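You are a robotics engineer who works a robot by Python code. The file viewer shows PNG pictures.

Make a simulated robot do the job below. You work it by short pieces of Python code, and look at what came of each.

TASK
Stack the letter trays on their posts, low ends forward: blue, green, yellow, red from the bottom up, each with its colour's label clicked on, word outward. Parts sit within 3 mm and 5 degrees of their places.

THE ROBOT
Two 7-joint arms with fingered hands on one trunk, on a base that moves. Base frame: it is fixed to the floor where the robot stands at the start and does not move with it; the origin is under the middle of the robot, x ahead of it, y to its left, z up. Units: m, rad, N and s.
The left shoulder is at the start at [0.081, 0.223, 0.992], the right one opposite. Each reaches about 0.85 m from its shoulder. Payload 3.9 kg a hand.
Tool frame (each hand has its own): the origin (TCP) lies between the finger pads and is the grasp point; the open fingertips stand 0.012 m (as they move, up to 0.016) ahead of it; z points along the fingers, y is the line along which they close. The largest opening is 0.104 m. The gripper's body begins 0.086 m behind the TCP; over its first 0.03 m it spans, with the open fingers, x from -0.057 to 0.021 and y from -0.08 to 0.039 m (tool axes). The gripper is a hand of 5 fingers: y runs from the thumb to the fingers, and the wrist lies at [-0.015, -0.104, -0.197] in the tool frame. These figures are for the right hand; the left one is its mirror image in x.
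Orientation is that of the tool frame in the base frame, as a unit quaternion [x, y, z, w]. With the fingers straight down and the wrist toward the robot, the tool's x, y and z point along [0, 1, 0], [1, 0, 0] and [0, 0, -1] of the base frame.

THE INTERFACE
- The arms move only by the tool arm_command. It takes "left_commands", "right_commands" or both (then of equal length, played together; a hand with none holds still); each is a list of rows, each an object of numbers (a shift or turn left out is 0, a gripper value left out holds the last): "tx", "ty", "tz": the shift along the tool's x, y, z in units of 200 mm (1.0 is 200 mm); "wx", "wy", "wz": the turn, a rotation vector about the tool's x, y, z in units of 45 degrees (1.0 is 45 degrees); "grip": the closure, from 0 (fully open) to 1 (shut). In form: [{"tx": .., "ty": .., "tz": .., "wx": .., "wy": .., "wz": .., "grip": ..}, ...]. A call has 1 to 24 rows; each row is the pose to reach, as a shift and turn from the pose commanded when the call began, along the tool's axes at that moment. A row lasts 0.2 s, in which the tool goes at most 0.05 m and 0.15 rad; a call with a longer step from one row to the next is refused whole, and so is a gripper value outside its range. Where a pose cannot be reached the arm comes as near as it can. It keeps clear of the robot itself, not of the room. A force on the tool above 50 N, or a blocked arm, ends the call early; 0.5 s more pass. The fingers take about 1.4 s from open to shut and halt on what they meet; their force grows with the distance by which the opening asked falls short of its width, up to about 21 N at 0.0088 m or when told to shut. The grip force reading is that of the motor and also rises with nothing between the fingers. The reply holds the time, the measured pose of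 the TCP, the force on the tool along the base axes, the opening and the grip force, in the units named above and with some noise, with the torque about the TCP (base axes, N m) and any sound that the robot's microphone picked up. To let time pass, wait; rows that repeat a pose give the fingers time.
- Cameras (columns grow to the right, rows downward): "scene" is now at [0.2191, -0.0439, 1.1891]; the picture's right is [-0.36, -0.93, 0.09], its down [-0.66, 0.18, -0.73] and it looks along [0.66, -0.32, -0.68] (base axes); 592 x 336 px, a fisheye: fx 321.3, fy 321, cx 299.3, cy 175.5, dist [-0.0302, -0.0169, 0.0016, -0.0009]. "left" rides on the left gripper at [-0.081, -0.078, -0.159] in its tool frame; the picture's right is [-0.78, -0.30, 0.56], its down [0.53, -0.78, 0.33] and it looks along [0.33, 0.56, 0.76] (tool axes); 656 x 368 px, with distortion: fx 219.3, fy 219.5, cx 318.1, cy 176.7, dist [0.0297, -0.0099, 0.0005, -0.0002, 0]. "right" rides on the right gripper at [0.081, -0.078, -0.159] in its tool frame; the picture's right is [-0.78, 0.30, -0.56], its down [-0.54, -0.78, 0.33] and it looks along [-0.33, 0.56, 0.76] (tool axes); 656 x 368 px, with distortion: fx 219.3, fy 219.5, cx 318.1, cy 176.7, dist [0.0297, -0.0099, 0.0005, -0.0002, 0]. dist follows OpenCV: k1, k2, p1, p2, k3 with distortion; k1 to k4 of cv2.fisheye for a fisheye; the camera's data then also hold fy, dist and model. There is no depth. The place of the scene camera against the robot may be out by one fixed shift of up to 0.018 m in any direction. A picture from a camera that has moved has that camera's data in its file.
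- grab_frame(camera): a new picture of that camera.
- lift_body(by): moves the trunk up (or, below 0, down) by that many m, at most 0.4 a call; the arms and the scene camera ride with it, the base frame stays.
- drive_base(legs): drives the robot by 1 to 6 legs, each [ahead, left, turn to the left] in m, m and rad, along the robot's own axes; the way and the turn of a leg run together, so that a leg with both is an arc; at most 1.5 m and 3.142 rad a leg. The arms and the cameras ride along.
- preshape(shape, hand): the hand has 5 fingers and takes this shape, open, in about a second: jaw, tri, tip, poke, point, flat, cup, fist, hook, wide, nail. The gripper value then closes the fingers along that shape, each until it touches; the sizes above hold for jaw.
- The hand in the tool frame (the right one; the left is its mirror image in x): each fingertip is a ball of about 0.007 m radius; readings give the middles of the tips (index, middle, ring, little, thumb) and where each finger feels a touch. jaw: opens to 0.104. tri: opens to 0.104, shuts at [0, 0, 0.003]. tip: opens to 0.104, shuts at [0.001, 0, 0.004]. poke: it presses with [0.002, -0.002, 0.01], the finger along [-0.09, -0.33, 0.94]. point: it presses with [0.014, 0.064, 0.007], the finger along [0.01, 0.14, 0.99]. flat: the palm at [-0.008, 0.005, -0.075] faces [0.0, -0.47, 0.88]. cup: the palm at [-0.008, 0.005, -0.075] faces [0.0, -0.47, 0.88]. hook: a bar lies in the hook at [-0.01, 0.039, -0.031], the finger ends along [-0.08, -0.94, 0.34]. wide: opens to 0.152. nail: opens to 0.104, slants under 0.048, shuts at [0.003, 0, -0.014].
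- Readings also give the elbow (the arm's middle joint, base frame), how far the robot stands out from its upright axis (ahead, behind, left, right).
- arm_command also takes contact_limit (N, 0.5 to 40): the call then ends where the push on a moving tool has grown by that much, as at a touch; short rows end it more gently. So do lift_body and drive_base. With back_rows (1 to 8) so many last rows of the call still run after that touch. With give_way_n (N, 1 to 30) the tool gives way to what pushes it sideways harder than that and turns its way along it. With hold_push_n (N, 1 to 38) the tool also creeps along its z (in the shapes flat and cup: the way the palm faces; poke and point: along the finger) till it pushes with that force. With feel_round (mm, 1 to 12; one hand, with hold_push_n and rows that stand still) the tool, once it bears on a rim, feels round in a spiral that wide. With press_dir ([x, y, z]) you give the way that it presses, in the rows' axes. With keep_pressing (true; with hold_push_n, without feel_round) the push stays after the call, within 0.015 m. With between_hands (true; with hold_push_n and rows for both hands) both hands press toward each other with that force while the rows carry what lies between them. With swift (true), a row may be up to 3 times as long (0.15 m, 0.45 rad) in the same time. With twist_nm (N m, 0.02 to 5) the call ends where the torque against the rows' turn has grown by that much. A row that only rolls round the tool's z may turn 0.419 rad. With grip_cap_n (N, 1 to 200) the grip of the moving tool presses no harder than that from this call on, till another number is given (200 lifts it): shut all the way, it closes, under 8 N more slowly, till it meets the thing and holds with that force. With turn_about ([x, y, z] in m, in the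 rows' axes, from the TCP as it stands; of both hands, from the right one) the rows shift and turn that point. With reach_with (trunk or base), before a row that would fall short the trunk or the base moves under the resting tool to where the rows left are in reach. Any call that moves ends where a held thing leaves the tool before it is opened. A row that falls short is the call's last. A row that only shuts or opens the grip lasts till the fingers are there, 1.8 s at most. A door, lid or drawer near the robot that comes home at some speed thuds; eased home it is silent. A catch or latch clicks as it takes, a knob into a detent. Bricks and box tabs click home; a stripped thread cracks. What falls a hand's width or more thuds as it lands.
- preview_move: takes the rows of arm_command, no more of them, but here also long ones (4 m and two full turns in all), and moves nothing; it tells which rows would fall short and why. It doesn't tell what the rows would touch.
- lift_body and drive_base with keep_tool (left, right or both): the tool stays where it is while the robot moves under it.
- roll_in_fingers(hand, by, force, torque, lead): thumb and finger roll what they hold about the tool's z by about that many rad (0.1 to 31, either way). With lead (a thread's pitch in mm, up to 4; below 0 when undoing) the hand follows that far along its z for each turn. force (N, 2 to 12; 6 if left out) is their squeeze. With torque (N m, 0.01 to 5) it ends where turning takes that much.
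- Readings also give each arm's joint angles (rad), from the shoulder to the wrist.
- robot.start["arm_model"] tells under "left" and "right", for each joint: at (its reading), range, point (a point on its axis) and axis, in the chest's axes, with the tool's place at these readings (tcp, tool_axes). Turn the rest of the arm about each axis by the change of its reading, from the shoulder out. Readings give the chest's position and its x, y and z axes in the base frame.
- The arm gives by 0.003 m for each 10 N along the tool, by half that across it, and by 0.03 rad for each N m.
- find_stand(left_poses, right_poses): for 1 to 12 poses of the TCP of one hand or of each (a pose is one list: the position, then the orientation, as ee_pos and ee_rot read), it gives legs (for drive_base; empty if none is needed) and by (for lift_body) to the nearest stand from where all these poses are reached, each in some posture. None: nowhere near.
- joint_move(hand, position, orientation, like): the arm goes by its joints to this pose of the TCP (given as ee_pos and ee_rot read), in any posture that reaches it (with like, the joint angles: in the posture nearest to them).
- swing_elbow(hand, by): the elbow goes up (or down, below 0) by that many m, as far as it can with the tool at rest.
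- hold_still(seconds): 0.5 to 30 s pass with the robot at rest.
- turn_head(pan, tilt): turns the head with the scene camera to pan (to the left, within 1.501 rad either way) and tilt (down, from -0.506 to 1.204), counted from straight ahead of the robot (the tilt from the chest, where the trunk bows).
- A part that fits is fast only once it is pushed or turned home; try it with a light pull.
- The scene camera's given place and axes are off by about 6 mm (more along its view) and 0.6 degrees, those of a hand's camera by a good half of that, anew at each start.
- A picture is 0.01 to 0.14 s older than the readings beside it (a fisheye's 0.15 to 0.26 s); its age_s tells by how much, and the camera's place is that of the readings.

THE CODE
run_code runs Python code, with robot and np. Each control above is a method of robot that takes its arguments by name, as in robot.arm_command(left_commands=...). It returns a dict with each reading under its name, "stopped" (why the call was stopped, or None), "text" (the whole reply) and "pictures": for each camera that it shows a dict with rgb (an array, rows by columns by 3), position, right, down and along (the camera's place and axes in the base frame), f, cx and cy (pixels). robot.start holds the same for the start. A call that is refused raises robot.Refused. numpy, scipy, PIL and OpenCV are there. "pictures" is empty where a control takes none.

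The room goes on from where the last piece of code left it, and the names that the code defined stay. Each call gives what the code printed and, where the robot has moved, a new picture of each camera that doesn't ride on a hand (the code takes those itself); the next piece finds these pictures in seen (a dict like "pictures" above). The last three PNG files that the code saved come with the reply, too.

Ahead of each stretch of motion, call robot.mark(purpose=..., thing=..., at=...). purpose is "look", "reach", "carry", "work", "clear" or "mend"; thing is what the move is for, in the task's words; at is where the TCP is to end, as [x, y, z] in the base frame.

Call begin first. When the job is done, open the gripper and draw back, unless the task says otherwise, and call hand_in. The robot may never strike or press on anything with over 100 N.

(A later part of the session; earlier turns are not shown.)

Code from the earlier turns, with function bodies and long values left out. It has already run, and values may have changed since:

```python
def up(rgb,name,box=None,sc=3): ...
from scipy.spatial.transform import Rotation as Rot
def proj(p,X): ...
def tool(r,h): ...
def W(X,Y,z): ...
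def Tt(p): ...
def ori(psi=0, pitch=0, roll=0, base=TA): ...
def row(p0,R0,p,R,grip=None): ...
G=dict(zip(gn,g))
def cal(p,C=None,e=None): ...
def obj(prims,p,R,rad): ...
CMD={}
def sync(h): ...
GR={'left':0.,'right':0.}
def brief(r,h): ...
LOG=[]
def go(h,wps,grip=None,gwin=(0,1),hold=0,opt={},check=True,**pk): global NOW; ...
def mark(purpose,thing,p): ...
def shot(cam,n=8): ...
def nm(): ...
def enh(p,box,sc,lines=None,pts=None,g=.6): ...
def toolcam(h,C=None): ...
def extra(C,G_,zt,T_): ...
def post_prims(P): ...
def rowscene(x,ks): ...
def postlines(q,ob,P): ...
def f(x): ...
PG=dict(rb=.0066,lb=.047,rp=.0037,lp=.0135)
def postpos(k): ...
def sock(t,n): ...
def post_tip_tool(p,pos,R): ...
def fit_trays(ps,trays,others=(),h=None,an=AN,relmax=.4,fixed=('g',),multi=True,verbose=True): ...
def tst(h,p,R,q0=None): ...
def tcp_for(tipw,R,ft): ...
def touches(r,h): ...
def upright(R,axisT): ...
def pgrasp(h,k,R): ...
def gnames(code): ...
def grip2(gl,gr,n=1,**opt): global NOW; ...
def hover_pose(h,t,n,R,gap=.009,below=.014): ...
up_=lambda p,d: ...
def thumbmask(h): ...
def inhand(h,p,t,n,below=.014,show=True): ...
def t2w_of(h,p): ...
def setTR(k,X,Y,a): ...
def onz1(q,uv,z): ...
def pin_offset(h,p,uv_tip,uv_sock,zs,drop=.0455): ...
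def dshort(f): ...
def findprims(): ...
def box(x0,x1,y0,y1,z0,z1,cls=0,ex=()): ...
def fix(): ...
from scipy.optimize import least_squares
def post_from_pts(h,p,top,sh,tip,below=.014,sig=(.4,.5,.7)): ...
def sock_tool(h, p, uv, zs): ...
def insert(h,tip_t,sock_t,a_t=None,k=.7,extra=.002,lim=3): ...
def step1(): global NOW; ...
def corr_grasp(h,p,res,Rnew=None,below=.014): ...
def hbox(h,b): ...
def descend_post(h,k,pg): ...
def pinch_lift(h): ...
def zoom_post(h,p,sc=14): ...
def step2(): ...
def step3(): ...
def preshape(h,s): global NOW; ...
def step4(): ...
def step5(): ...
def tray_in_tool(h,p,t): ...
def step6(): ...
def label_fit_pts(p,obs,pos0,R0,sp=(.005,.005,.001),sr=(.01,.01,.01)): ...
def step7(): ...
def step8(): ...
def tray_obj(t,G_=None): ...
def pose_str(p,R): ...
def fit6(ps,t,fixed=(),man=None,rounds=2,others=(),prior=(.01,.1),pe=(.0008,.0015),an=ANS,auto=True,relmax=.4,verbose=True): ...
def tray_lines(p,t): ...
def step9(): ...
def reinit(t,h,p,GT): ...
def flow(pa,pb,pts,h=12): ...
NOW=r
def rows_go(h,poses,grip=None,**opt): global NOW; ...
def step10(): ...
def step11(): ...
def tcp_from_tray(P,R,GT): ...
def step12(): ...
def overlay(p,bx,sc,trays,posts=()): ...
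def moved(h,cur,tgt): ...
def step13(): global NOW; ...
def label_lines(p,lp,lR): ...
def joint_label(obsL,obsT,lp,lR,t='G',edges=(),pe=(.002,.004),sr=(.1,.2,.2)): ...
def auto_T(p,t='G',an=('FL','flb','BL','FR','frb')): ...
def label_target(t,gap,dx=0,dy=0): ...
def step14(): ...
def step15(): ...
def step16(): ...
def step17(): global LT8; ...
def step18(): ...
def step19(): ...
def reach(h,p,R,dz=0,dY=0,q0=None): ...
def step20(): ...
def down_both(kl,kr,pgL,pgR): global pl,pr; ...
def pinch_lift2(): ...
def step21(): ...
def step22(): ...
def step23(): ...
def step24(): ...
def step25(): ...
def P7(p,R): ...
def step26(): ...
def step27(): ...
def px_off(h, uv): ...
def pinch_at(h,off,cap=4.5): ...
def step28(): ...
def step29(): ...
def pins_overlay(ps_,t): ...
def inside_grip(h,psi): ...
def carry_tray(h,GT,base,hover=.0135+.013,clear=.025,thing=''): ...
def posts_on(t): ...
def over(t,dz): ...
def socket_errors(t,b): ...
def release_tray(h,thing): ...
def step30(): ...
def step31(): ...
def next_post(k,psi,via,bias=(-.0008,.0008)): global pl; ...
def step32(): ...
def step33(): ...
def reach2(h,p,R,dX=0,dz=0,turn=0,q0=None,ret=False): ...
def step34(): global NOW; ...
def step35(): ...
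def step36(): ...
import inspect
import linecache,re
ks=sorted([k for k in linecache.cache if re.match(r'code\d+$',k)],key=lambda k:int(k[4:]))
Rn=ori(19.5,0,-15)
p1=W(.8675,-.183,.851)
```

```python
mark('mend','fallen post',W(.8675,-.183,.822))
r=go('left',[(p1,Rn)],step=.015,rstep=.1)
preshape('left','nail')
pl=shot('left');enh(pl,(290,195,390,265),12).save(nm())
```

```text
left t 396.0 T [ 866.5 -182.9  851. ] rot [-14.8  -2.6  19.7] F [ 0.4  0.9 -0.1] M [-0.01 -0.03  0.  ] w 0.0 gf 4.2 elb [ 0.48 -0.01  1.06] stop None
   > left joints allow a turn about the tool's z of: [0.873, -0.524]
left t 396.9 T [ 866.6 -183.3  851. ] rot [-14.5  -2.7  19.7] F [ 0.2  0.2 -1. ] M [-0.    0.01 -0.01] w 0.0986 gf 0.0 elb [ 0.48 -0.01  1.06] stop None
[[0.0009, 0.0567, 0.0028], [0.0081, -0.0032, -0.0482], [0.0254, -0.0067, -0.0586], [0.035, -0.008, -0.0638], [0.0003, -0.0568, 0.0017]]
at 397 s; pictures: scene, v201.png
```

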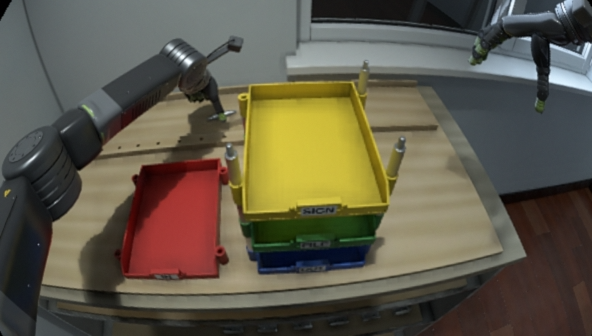

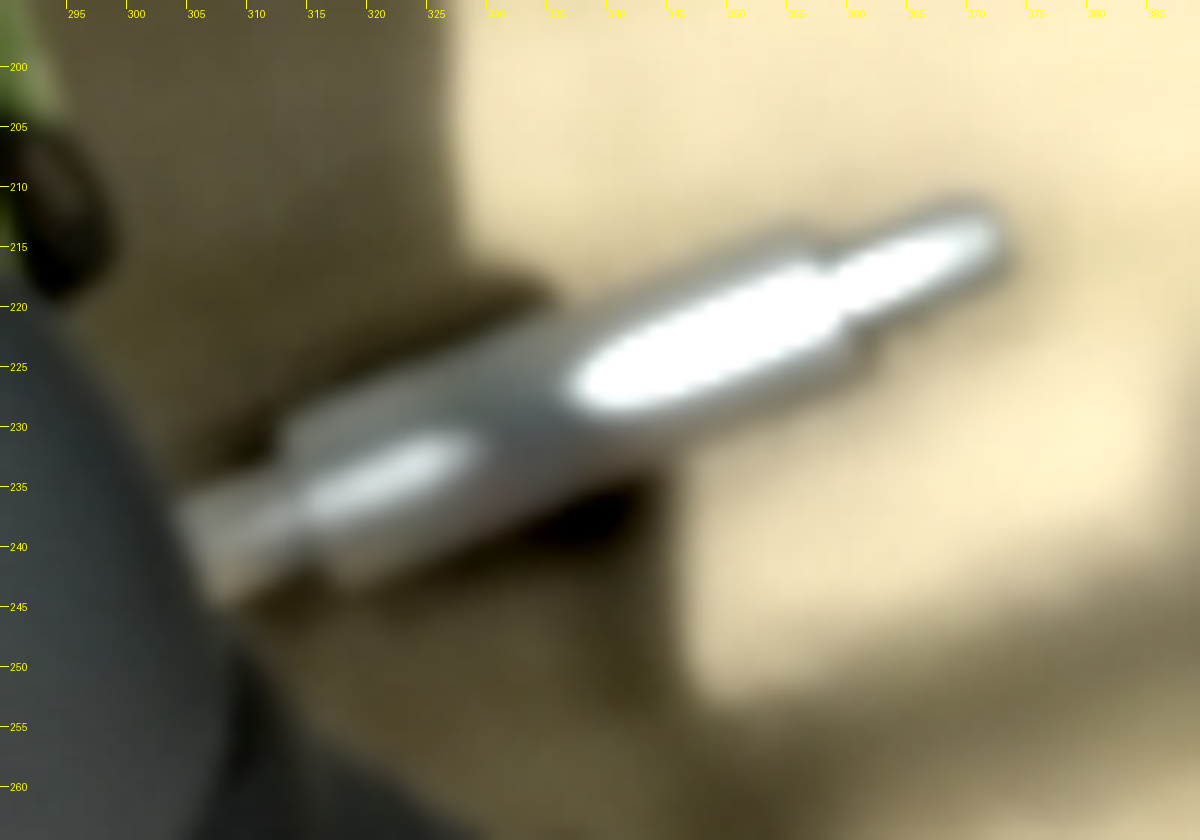

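```python
A=[onz1(pl,uv,.8212) for uv in [(315,236.5),(359.3,219.8),(372.5,214.3)]]
print([Tt(a)*1000 for a in A]);ax=A[2]-A[0];ax/=np.linalg.norm(ax);a_=Tt(ax);yaw=np.degrees(np.arctan2(a_[0],-a_[1]));print(yaw)
MID=(A[0]+A[1])/2;PP=MID-ax*.003;print(Tt(PP)*1000)
Rn=ori(yaw,0,-15)
pp=PP-Rn@np.array([.002,0,-.004]);print(Tt(pp)*1000)
mark('mend','fallen post',pp)
r=go('left',[(np.r_[pp[:2],.833],Rn)],grip=.75,step=.004)
print(r['left_fingertips'])
pl=shot('left');enh(pl,(280,180,380,260),12).save(nm())
```

```text
[array([ 858.2932, -168.572 ,  821.2   ]), array([ 871.324 , -213.1686,  821.2   ]), array([ 875.5672, -225.9002,  821.2   ])]
16.768429380299605
[ 863.9431 -187.9979  821.2   ]
[ 864.7991 -190.8389  817.8539]
left t 398.9 T [ 864.5 -191.5  833.3] rot [-14.6  -2.1  16.8] F [-0.6  0.8  0.6] M [ 0.01 -0.02  0.01] w 0.0307 gf 1.2 elb [ 0.48 -0.01  1.06] stop None
   > left joints allow a turn about the tool's z of: [0.698, -0.524]
[[-0.0017, 0.0217, -0.0138], [0.0092, -0.004, -0.0472], [0.0253, -0.0075, -0.0549], [0.0361, -0.0083, -0.0622], [-0.0022, -0.024, -0.0153]]
at 399 s; pictures: scene, v202.png
```

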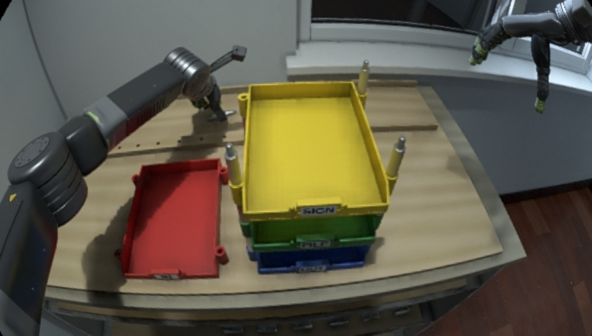

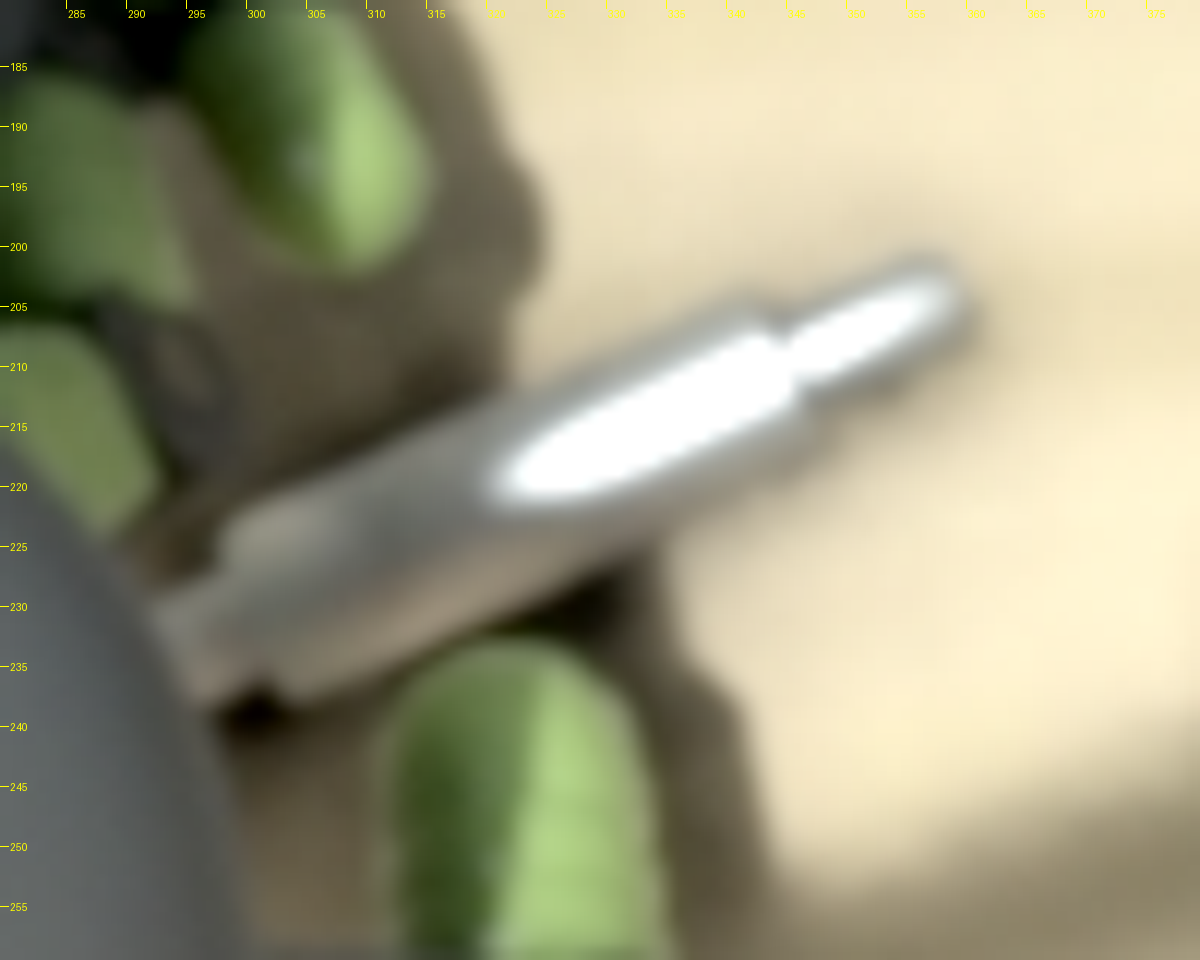

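```python
A2=[onz1(pl,uv,.8212) for uv in [(299.8,230),(345.3,210.8),(359.5,204)]]
print([Tt(a)*1000 for a in A2]);ax=A2[2]-A2[0];ax/=np.linalg.norm(ax);a_=Tt(ax);yaw=np.degrees(np.arctan2(a_[0],-a_[1]));print(yaw)
PP=(A2[0]+A2[1])/2-ax*.003;print(Tt(PP)*1000)
Rn=ori(yaw,0,-11)
pp=PP-Rn@np.array([-.001,-.001,-.0145]);print(Tt(pp)*1000)
mark('mend','fallen post',pp)
r=go('left',[(up_(pp,.013),Rn),(up_(pp,-.004),Rn)],step=.004,opt=dict(contact_limit=3))
p,R=tool(r,'left');ft=np.array(r['left_fingertips']);print(ft,Tt(p+R@ft[0])*1000,Tt(p+R@ft[4])*1000,r.get('left_touch'))
pl=shot('left');enh(pl,(270,175,370,255),12).save(nm())
```

```text
[array([ 859.1126, -166.6147,  821.2   ]), array([ 871.3023, -211.3916,  821.2   ]), array([ 875.7344, -224.86  ,  821.2   ])]
15.927421061900455
[ 864.3842 -186.1183  821.2   ]
[ 865.8357 -187.5605  806.7756]
left t 401.6 T [ 866.6 -188.6  803.9] rot [-11.2  -1.7  16. ] F [-0.7  0.4  0.9] M [0.02 0.05 0.  ] w 0.027 gf 0.0 elb [ 0.48 -0.03  1.04] stop stopped in row 10 (left hand): the force on the tool changed by as much as was asked; the commanded pose now lies on the row's line, as far along as the tool got
   > left_touch: [-, -, -, -, [0.0029, -0.0234, -0.0067]]
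   > left joints allow a turn about the tool's z of: [0.524, -0.349]
   > stopped in row 10 (left hand): the force on the tool changed by as much as was asked; the commanded pose now lies on the row's line, as far along as the tool got
[[-0.0017  0.0217 -0.0138]
 [ 0.0077 -0.0044 -0.0462]
 [ 0.0253 -0.0075 -0.0549]
 [ 0.0361 -0.0083 -0.0622]
 [-0.0021 -0.0204 -0.0153]] [ 887.126  -181.5972  817.8142] [ 846.6864 -193.3168  819.2689] [None, None, None, None, [0.0029, -0.0234, -0.0067]]
at 402 s; pictures: scene, v203.png
```

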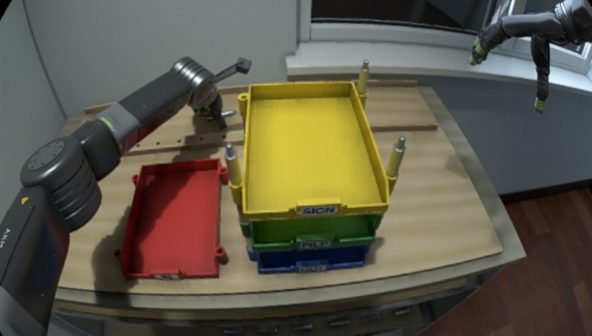

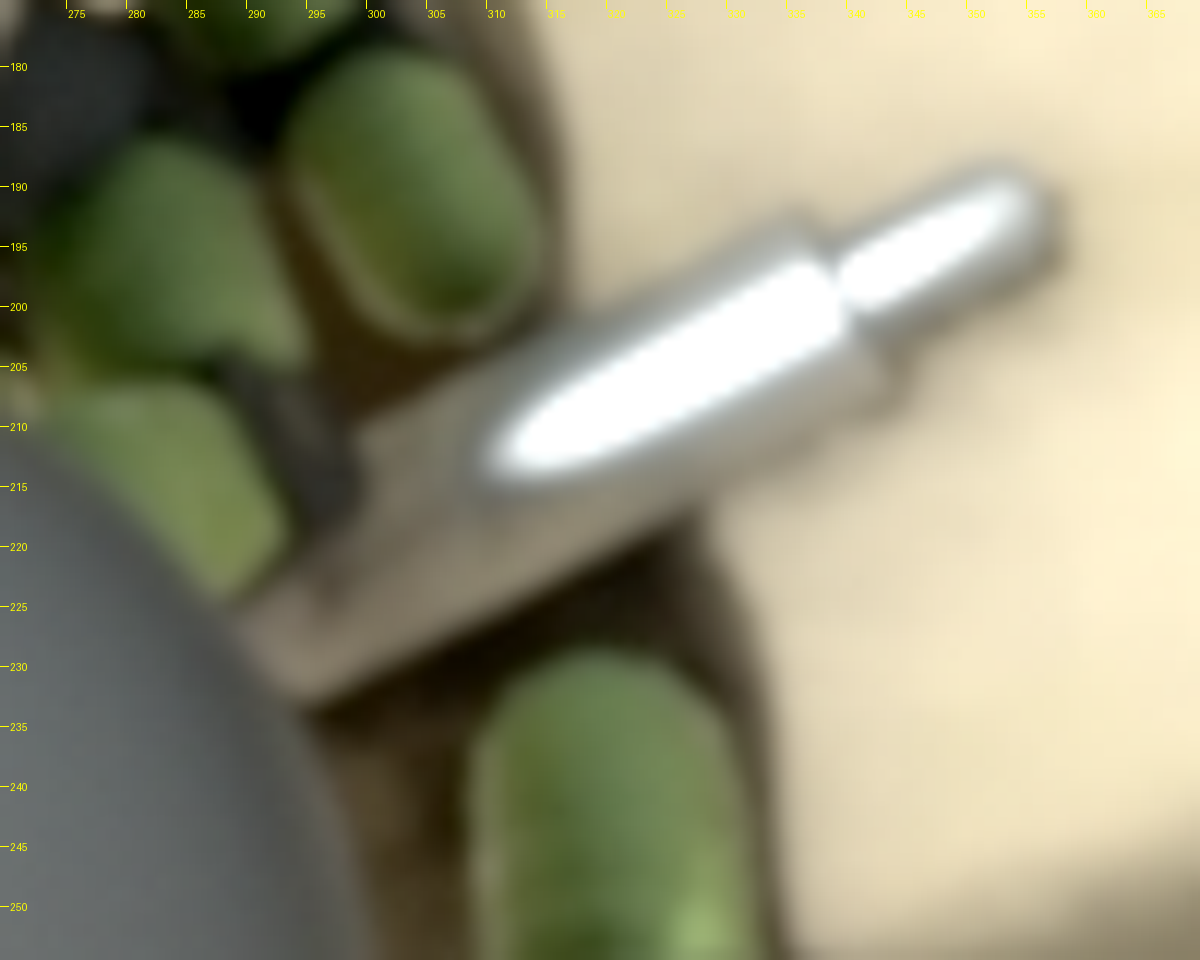

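```python
r=robot.arm_command(left_commands=[{'grip':1.0}]*3,grip_cap_n=5,hold_push_n=3);NOW=r;LOG.append(r);GR['left']=1.;sync('left');brief(r,'left')
p,R=tool(r,'left');ft=np.array(r['left_fingertips']);print(ft,Tt(p+R@ft[0])*1000,Tt(p+R@ft[4])*1000,r.get('left_touch'))
pl=shot('left');enh(pl,(270,175,370,255),12).save(nm())
```

```text
left t 403.9 T [ 866.  -188.1  804.2] rot [-11.1  -1.8  16. ] F [-1.4  0.4  3.1] M [0.01 0.   0.03] w 0.0093 gf 4.0 elb [ 0.48 -0.03  1.04] stop None
   > left_mean force: [-0.06, 0.49, 3.33]
   > left_touch: [[-0.0029, 0.0065, -0.0131], -, -, -, [-0.0017, -0.0083, -0.014]]
   > right_mean force: [-0.17, -0.03, -0.14]
   > left joints allow a turn about the tool's z of: [0.524, -0.349]
[[-0.0036  0.0104 -0.0135]
 [ 0.0079 -0.003  -0.0561]
 [ 0.0247 -0.0043 -0.0639]
 [ 0.0354 -0.0069 -0.0692]
 [-0.0022 -0.0123 -0.0157]] [ 876.1992 -186.0646  818.1815] [ 853.8782 -190.6058  819.9816] [[-0.0029, 0.0065, -0.0131], None, None, None, [-0.0017, -0.0083, -0.014]]
at 404 s; pictures: scene, v204.png
```

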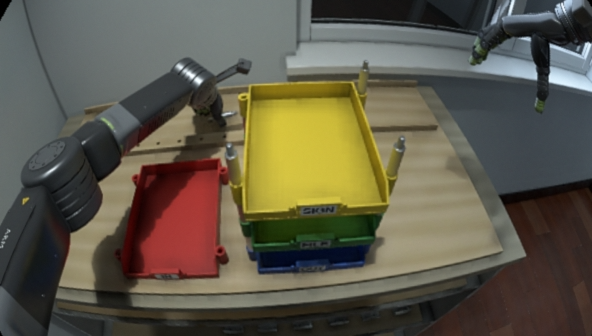

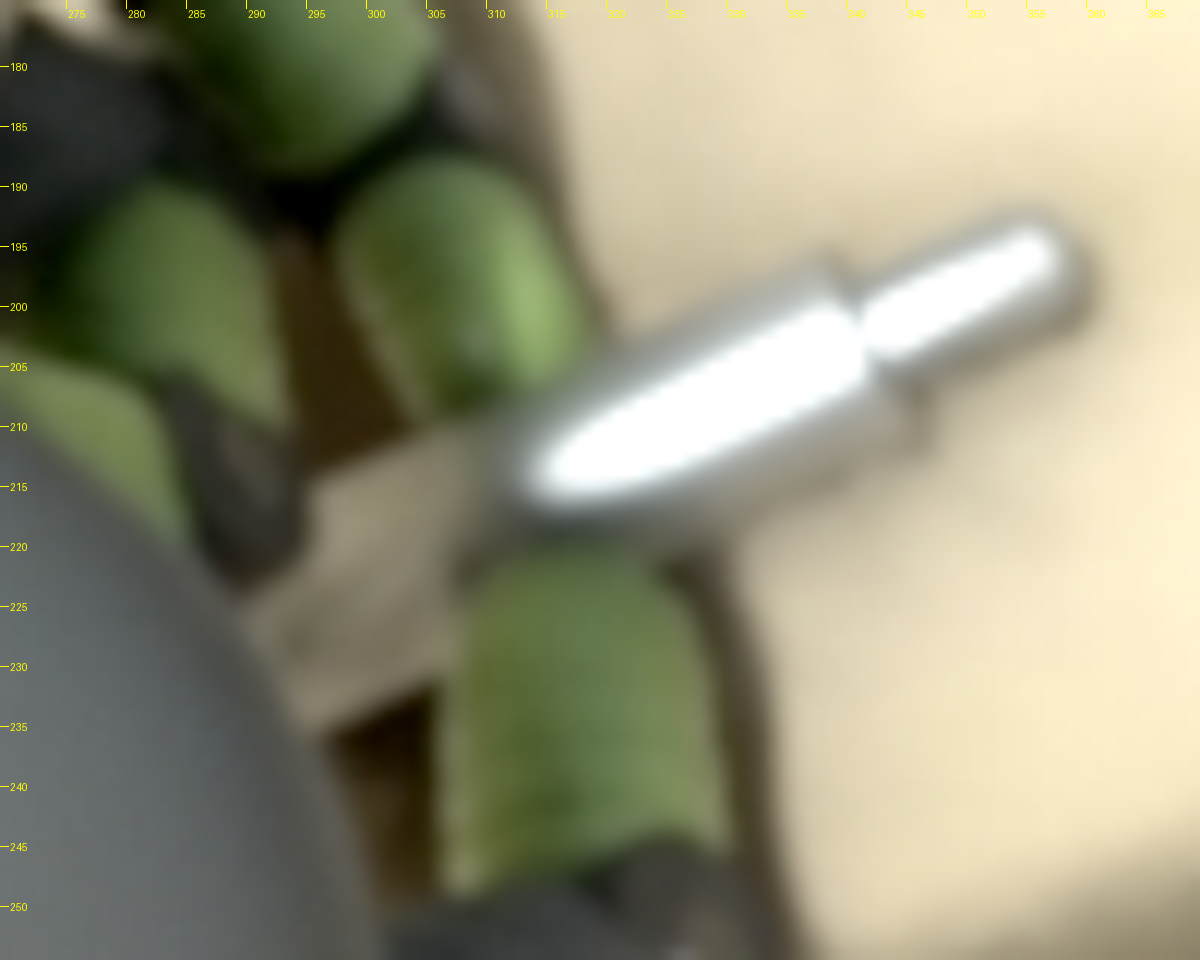

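```python
pc,Rc=CMD['left']
mark('mend','fallen post',up_(pc,.04))
r=rows_go('left',[(up_(pc,z),Rc) for z in(.002,.006,.012,.020,.028,.035,.04)])
print(r['left_fingertips'])
pl=shot('left');enh(pl,(270,175,370,255),12).save(nm())
```

```text
left t 405.7 T [ 866.6 -187.7  843.3] rot [-11.1  -1.8  16. ] F [ 0.1 -0.7  0.1] M [ 0.01  0.02 -0.01] w 0.0085 gf 5.1 elb [ 0.48 -0.02  1.06] stop None
   > left_touch: [[-0.0029, 0.006, -0.0146], -, -, -, [-0.0029, -0.0074, -0.0153]]
   > left joints allow a turn about the tool's z of: [0.873, -0.349]
[[-0.0036, 0.0104, -0.0135], [0.0078, -0.0035, -0.0569], [0.0247, -0.0043, -0.0639], [0.0354, -0.0069, -0.0692], [-0.0031, -0.0136, -0.0149]]
at 406 s; pictures: scene, v205.png
```

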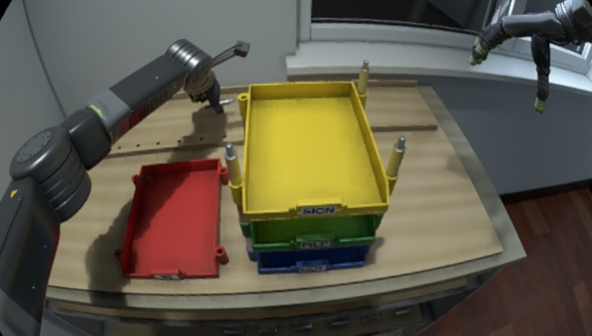

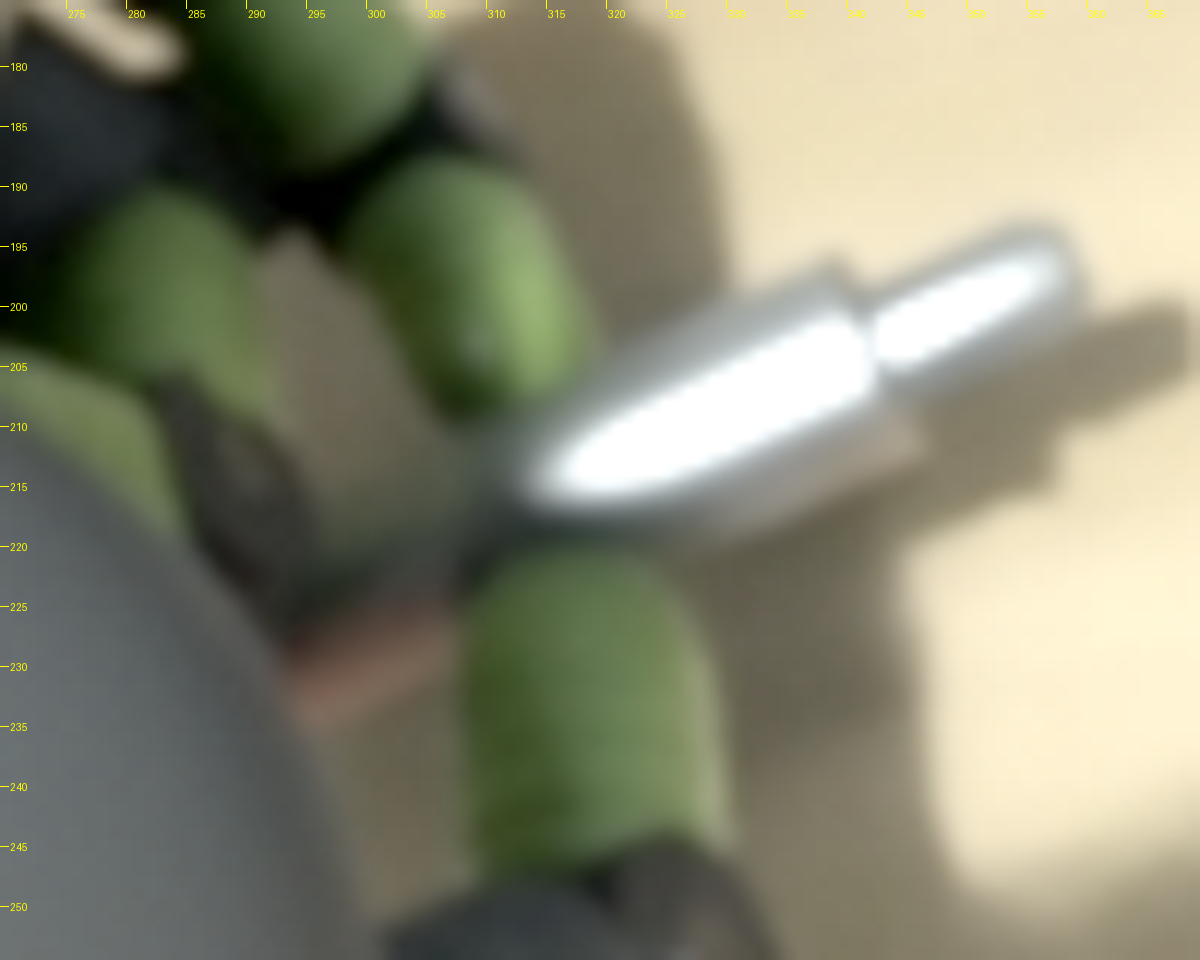

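```python
tc=toolcam('left');h='left'
def post_lying(sh,tip,a0,sig=(.4,.6),sa=.04):
    tc=toolcam('left');c=np.mean([x for x in NOW['left_touch'] if x is not None],0)
    def pts(x):
        a=np.array([-1.,x[3],x[4]]);a/=np.linalg.norm(a);return x[:3],x[:3]+a*.0135,a
    def rs(x):
        P=pts(x);a=P[2];e=[]
        for X,uv,s in zip(P[:2],(sh,tip),sig): e+=list((np.array(proj(tc,X)).reshape(2)-uv)/s)
        d=c-x[:3];e+=list((d-a*(d@a))/.0006)+[(x[3]-a0[0])/sa,(x[4]-a0[1])/(sa/2)]
        return e
    s=least_squares(rs,np.r_[c+[-.022,0,.004],a0]);P=pts(s.x)
    print('shoulder',(P[0]*1000).round(1),'tip',(P[1]*1000).round(1),'axis',P[2].round(3),'pinch to shoulder',((P[0]-c)@P[2]*1000).round(1),'res',s.fun.round(1))
    return P[1],P[2]
tipT,aT=post_lying((342.4,204),(358,197),(0,.196))
Ri=upright(ori(-110,0,79),-aT);s=sock('Y2','BL');print(Tt(s)*1000)
ph=s+np.array([0,0,.010])-Ri@tipT;print(Tt(ph)*1000,reach('left',ph,Ri))
from scipy.spatial.transform import Slerp
pc,Rc=CMD['left'];sl=Slerp([0,1],Rot.from_matrix([Rc,Ri]));print(np.degrees(Rot.from_matrix(Ri@Rc.T).magnitude()))
N=23;u=np.arange(1,N+1)/N;sm=lambda x:(lambda y:y*y*(3-2*y))(np.clip(x,0,1))
def trap(u,a=.15):
    v=1/(1-a);return np.where(u<a,v*u*u/(2*a),np.where(u>1-a,1-v*(1-u)**2/(2*a),v*(u-a/2)))
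Pc=Tt(pc);Ph=Tt(ph)
B=np.array([Pc,[.83,-.16,.98],[.76,-.17,1.10],[.675,-.255,1.12],Ph])
from math import comb
bez=lambda t:sum(comb(4,k)*t**k*(1-t)**(4-k)*B[k] for k in range(5))
poses=[(W(*bez(t)),sl(min(1,t2)).as_matrix()) for t,t2 in zip(trap(u,.2),trap(np.clip(u*23/21,0,1),.12))]
kp={'cam':[-.081,-.078,-.159],'wrist':[.015,-.104,-.197],'tip':tipT,'knuckle':[-.01,.045,-.06],'back':[-.024,.04,-.11]}
for p_,R_ in poses[::2]: print(' '.join('%s %s'%(k,(Tt(p_+R_@np.array(v))*1000).round().astype(int)) for k,v in kp.items()))
pp_=[(pc,Rc)]+poses
print(max(np.linalg.norm(a[0]-b[0]) for a,b in zip(pp_,poses)),max(Rot.from_matrix(a[1]@b[1].T).magnitude() for a,b in zip(pp_,poses)))
print(robot.preview_move(left_commands=[row(pc,Rc,*x) for x in poses])['text'][:600])
```

```text
shoulder [-26.7  -2.3  -9.9] tip [-39.9  -2.9  -7.2] axis [-0.979 -0.046  0.198] pinch to shoulder 24.4 res [-0.6 -0.2  0.6 -0.2 -0.1  0.7 -0.4 -1.2  0.3]
[ 666.0156 -267.6093 1007.371 ]
[ 679.7023 -273.8064 1055.1879] e0.000 m0.53 elbow1.98 [0.4  0.16 1.12]
140.6211302216461
cam [ 799 -257 1017] wrist [ 747 -166 1036] tip [ 872 -225  862] knuckle [ 907 -175  909] back [ 902 -181  961]
cam [ 764 -258 1026] wrist [ 722 -163 1049] tip [ 858 -222  884] knuckle [ 893 -182  940] back [ 881 -192  990]
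cam [ 712 -251 1047] wrist [ 684 -153 1078] tip [ 833 -216  926] knuckle [ 865 -191  991] back [ 844 -204 1037]
cam [ 660 -240 1067] wrist [ 644 -143 1108] tip [ 802 -214  970] knuckle [ 827 -202 1042] back [ 798 -217 1082]
cam [ 613 -226 1078] wrist [ 606 -133 1130] tip [ 771 -215 1006] knuckle [ 786 -217 1081] back [ 748 -231 1115]
cam [ 573 -211 1081] wrist [ 574 -125 1144] tip [ 740 -221 1032] knuckle [ 743 -234 1109] back [ 698 -245 1134]
cam [ 544 -195 1076] wrist [ 549 -119 1150] tip [ 713 -230 1049] knuckle [ 700 -252 1122] back [ 652 -257 1140]
cam [ 526 -179 1064] wrist [ 532 -114 1148] tip [ 689 -241 1056] knuckle [ 662 -269 1123] back [ 611 -267 1133]
cam [ 523 -163 1047] wrist [ 526 -110 1139] tip [ 673 -252 1052] knuckle [ 632 -282 1110] back [ 581 -272 1113]
cam [ 535 -146 1025] wrist [ 532 -106 1124] tip [ 666 -260 1038] knuckle [ 612 -290 1085] back [ 563 -271 1082]
cam [ 544 -142 1010] wrist [ 537 -107 1110] tip [ 666 -266 1023] knuckle [ 607 -293 1065] back [ 560 -271 1061]
cam [ 544 -144 1004] wrist [ 537 -109 1104] tip [ 666 -268 1017] knuckle [ 607 -295 1059] back [ 560 -273 1055]
0.02849712656406798 0.13280853464520748
every row is in reach
left fingertips at the last pose, as now bent (base frame): [[0.615, -0.372, 1.053], [0.587, -0.341, 1.073], [0.585, -0.337, 1.091], [0.584, -0.333, 1.103], [0.626, -0.35, 1.053]]
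at 406 s; pictures: scene
```

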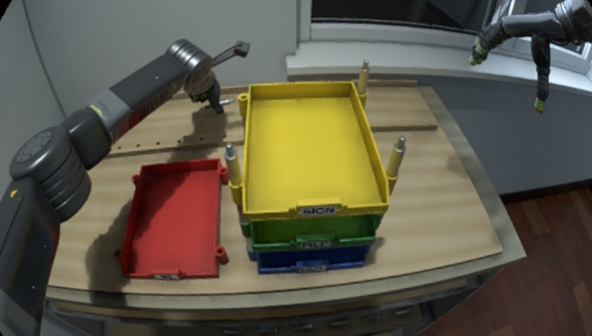

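```python
B=np.array([Pc,[.845,-.11,.98],[.76,-.14,1.11],[.678,-.262,1.115],Ph])
poses=[(W(*bez(t)),sl(min(1,t2)).as_matrix()) for t,t2 in zip(trap(u,.2),trap(np.clip(u*23/21,0,1),.12))]
for p_,R_ in poses[:10:2]: print(' '.join('%s %s'%(k,(Tt(p_+R_@np.array(v))*1000).round().astype(int)) for k,v in kp.items()))
pv_=robot.preview_move(left_commands=[row(pc,Rc,*x) for x in poses])['text'];print(pv_[:100])
assert 'every row is in reach' in pv_
mark('mend','fallen post',ph)
r=rows_go('left',poses);print(r['left_fingertips'])
pl=shot('left',10);ps=shot('scene',12);pr=shot('right',8)
enh(pl,(290,150,420,260),9,pts=proj(cal(pl),[s,s-[0,0,.01],s-[0,0,.02]])).save(nm())
enh(ps,(205,50,285,125),13,pts=proj(cal(ps),[s,s+[0,0,.01],s+[0,0,.0235]]),g=.8).save(nm())
up(pr['rgb'],nm(),sc=2)
```

```text
cam [ 800 -256 1017] wrist [ 748 -165 1036] tip [ 872 -224  862] knuckle [ 907 -174  909] back [ 903 -179  961]
cam [ 766 -248 1026] wrist [ 725 -153 1049] tip [ 861 -212  884] knuckle [ 896 -173  940] back [ 884 -182  990]
cam [ 718 -230 1048] wrist [ 689 -132 1079] tip [ 838 -195  927] knuckle [ 870 -170  992] back [ 849 -183 1038]
cam [ 667 -212 1069] wrist [ 650 -115 1110] tip [ 809 -186  972] knuckle [ 834 -175 1044] back [ 804 -190 1084]
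cam [ 619 -199 1081] wrist [ 612 -106 1132] tip [ 777 -188 1008] knuckle [ 792 -190 1084] back [ 754 -203 1117]
every row is in reach
left fingertips at the last pose, as now bent (base frame): [[0.615, -0.372, 1
left t 410.6 T [ 680.8 -274.1 1053.7] rot [ 49.  -74.3 -88.8] F [ 0.5  0.7 -0.4] M [ 0.01 -0.05  0.  ] w 0.0083 gf 5.0 elb [0.4  0.16 1.15] stop None
   > left_touch: [[-0.0039, 0.0061, -0.0143], -, -, -, [-0.0031, -0.0081, -0.015]]
   > left joints allow a turn about the tool's z of: [0.873, -1.745]
[[-0.0036, 0.0104, -0.0135], [0.0078, -0.0035, -0.0569], [0.0247, -0.0043, -0.0639], [0.037, -0.0059, -0.0693], [-0.0031, -0.0136, -0.0149]]
at 411 s; pictures: scene, v206.png, v207.png, v208.png
```

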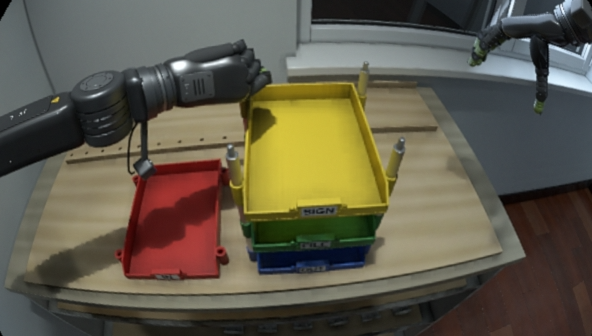

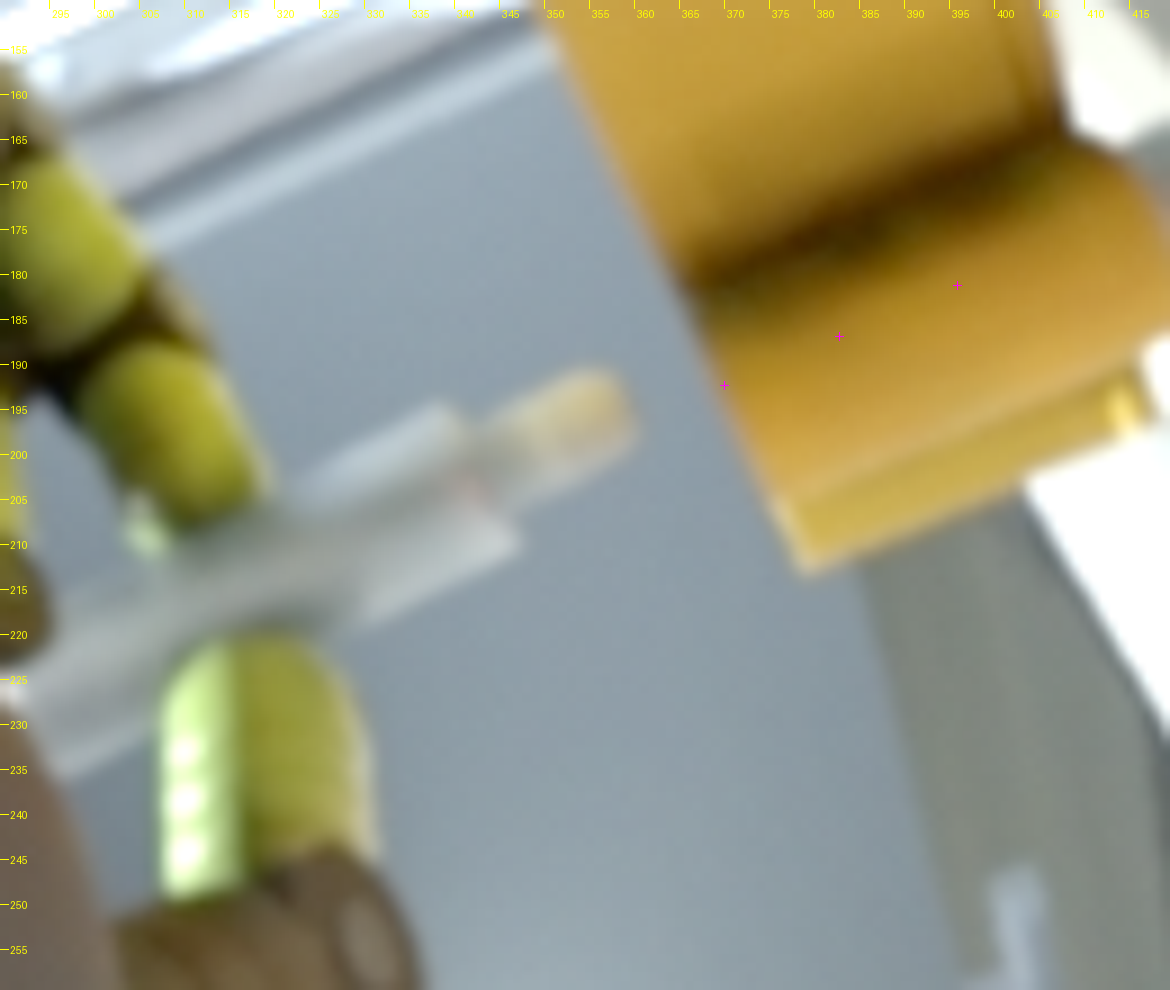

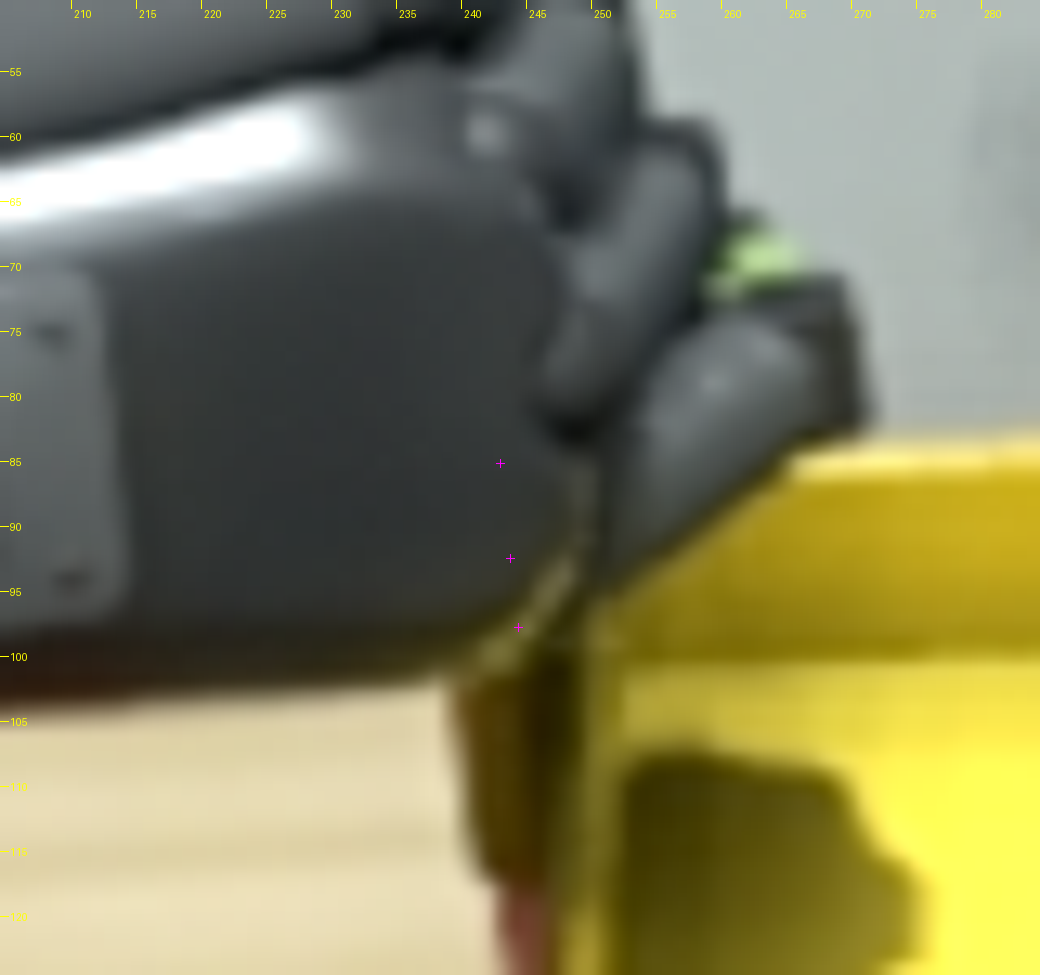

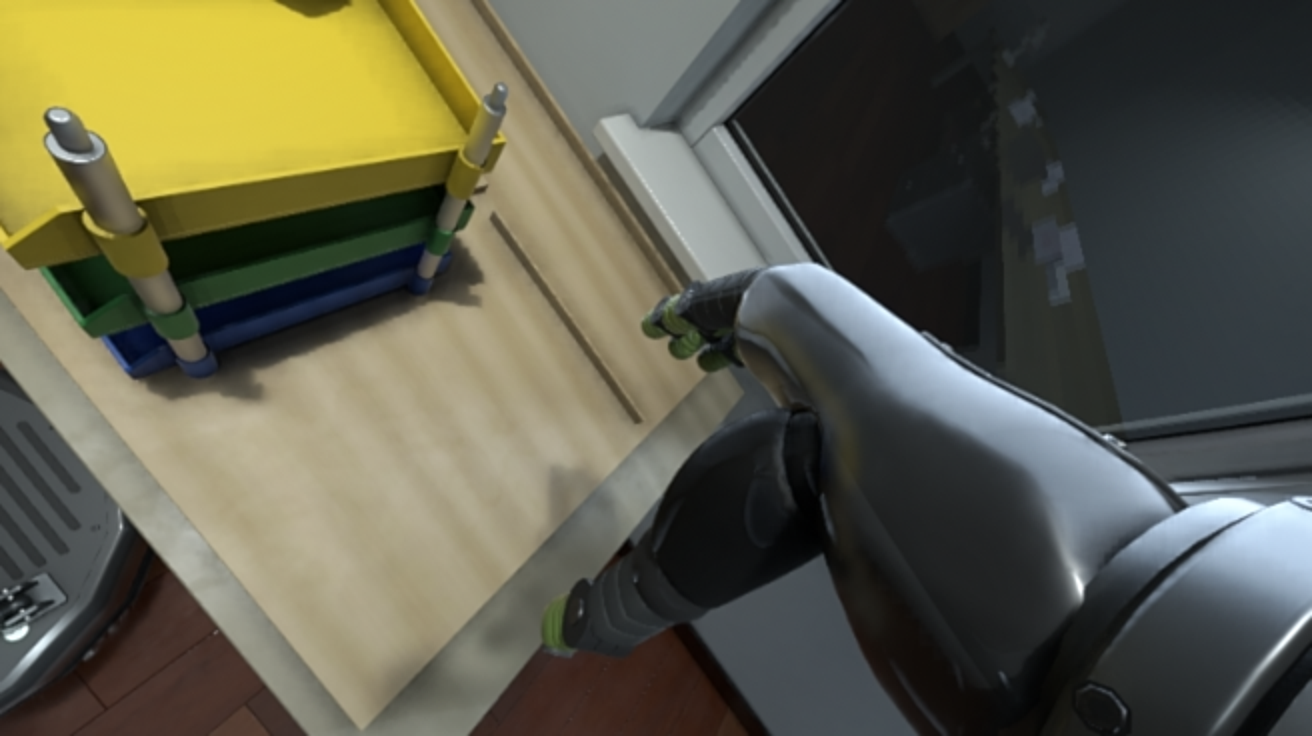

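```python
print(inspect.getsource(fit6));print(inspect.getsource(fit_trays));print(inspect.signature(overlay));print(PG)
overlay(pl,(200,0,656,260),3,['Y2','G4','B2'],posts_on('G4')+posts_on('B2')) 
```

```text
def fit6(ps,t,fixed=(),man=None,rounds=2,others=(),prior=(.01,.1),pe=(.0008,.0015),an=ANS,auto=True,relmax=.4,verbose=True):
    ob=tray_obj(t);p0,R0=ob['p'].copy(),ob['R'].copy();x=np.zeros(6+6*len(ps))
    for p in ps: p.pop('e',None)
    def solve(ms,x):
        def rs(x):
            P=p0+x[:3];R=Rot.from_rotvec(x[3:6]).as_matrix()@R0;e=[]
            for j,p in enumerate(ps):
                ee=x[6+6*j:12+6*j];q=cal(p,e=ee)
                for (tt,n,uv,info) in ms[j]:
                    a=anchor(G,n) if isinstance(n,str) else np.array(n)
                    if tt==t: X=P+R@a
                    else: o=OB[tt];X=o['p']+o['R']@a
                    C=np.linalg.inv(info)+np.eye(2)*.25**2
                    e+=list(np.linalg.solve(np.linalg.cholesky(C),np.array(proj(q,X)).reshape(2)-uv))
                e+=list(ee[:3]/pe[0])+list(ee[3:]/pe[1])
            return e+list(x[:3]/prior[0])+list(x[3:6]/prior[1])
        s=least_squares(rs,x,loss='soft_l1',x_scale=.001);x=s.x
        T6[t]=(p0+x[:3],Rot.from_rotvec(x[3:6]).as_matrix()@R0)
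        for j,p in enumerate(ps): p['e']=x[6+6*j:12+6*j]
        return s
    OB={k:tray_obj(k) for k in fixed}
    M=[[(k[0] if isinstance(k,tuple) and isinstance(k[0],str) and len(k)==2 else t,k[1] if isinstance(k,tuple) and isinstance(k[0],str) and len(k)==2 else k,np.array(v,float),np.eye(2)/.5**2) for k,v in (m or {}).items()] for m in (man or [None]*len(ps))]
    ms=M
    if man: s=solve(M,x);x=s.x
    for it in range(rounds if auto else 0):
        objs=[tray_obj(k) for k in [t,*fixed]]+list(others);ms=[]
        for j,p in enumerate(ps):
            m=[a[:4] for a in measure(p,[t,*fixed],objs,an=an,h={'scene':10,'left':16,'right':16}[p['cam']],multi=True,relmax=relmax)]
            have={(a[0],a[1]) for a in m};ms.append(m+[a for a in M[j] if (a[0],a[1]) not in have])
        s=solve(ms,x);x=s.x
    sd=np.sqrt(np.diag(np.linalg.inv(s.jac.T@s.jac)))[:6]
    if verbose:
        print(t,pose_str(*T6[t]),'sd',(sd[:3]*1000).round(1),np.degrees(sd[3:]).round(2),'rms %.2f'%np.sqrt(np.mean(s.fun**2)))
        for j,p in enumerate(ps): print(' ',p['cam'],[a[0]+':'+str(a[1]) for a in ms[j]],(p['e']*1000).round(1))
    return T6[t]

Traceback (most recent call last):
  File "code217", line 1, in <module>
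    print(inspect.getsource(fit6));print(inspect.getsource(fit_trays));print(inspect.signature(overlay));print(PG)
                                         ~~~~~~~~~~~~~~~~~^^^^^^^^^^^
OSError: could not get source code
at 411 s; pictures: none, as the robot has not moved
```

```python
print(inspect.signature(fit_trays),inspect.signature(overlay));print(PG)
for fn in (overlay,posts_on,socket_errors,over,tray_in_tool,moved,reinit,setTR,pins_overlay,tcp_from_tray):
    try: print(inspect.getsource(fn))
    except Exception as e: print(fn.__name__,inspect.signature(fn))
up(pl['rgb'],nm(),sc=2)
```

```text
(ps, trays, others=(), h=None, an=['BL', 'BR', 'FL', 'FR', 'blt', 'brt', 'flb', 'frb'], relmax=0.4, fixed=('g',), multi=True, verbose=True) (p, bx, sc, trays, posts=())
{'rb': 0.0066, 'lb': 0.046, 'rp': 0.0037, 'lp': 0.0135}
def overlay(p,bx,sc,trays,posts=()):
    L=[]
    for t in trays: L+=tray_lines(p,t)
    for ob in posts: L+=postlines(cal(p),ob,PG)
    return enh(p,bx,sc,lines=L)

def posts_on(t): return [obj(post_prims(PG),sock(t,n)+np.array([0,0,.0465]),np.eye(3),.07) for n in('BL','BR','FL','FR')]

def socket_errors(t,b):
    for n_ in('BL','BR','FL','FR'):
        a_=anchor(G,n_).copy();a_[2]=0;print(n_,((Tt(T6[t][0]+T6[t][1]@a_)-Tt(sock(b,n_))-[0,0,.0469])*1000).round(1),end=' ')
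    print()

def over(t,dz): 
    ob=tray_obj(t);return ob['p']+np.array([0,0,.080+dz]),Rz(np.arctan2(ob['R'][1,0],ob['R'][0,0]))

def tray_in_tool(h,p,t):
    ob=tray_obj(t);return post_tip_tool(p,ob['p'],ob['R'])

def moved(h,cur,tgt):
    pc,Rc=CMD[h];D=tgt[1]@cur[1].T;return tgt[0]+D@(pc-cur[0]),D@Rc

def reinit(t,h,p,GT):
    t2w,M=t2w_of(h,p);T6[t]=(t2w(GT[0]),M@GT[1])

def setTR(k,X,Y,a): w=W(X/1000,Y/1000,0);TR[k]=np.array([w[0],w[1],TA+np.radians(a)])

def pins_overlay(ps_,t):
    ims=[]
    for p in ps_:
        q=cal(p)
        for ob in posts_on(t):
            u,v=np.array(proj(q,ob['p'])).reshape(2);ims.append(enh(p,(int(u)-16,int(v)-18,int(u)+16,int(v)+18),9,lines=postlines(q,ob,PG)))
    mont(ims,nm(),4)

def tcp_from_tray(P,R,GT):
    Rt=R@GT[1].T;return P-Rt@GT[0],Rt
at 411 s; pictures: v209.png
```

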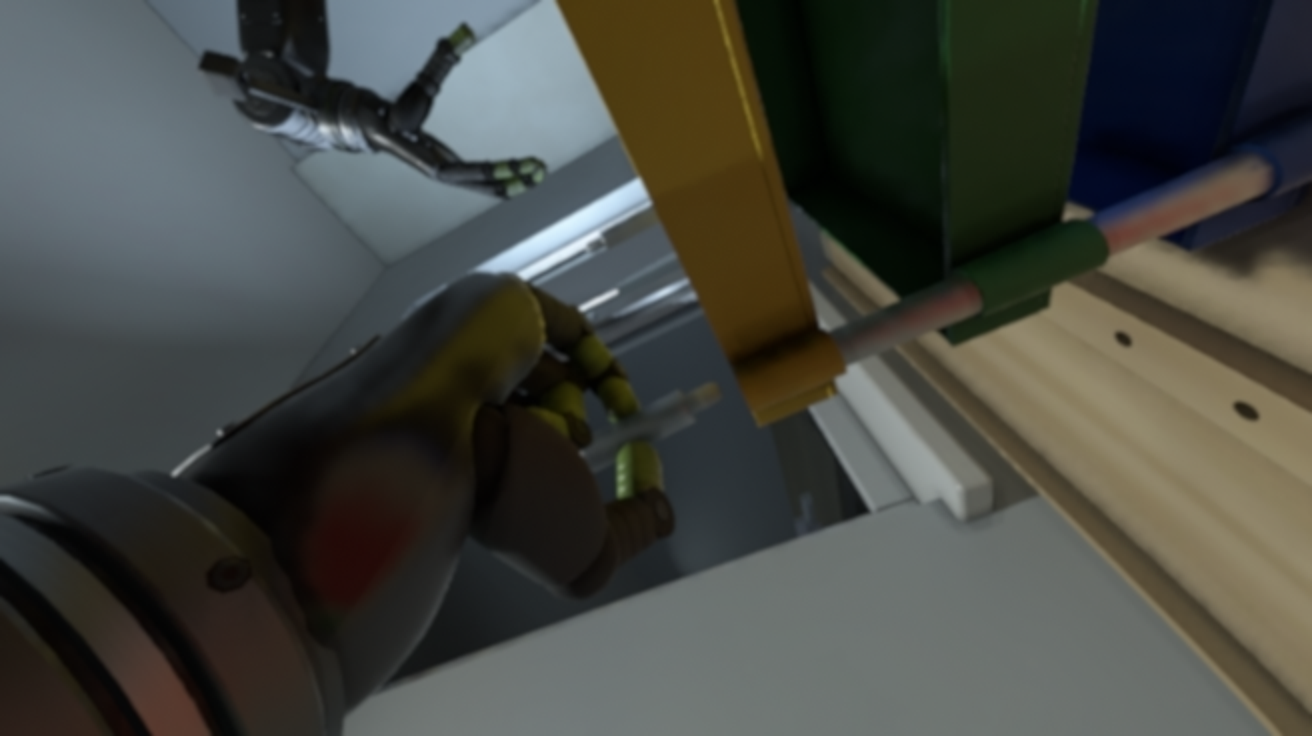

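```python
overlay(pl,(340,40,656,230),4,['Y2','G4','B2'],posts_on('G4')+posts_on('B2')).save(nm())
q=cal(pl);tc=toolcam('left')
tipT2,aT2=post_lying((342.6,202.4),(357.6,194.6),(0,.196),sa=.1)
def post_obj_tool(tipT,aT):
    R_=Rot.align_vectors([-aT],[[0,0,1.]])[0].as_matrix();return obj([],tipT-aT*(.0135+.047),R_,1)
PG2=dict(PG,lb=.047,rb=.007)
enh(pl,(285,160,425,245),9,lines=postlines(tc,post_obj_tool(tipT2,aT2),PG2)+tray_lines(pl,'Y2')).save(nm())
```

```text
shoulder [-27.3  -1.1  -9.7] tip [-40.5  -1.1  -7.1] axis [-0.98   0.001  0.198] pinch to shoulder 24.3 res [-0.7 -0.1  0.9 -0.  -0.   0.2 -0.2  0.   0.1]
at 411 s; pictures: v210.png, v211.png
```

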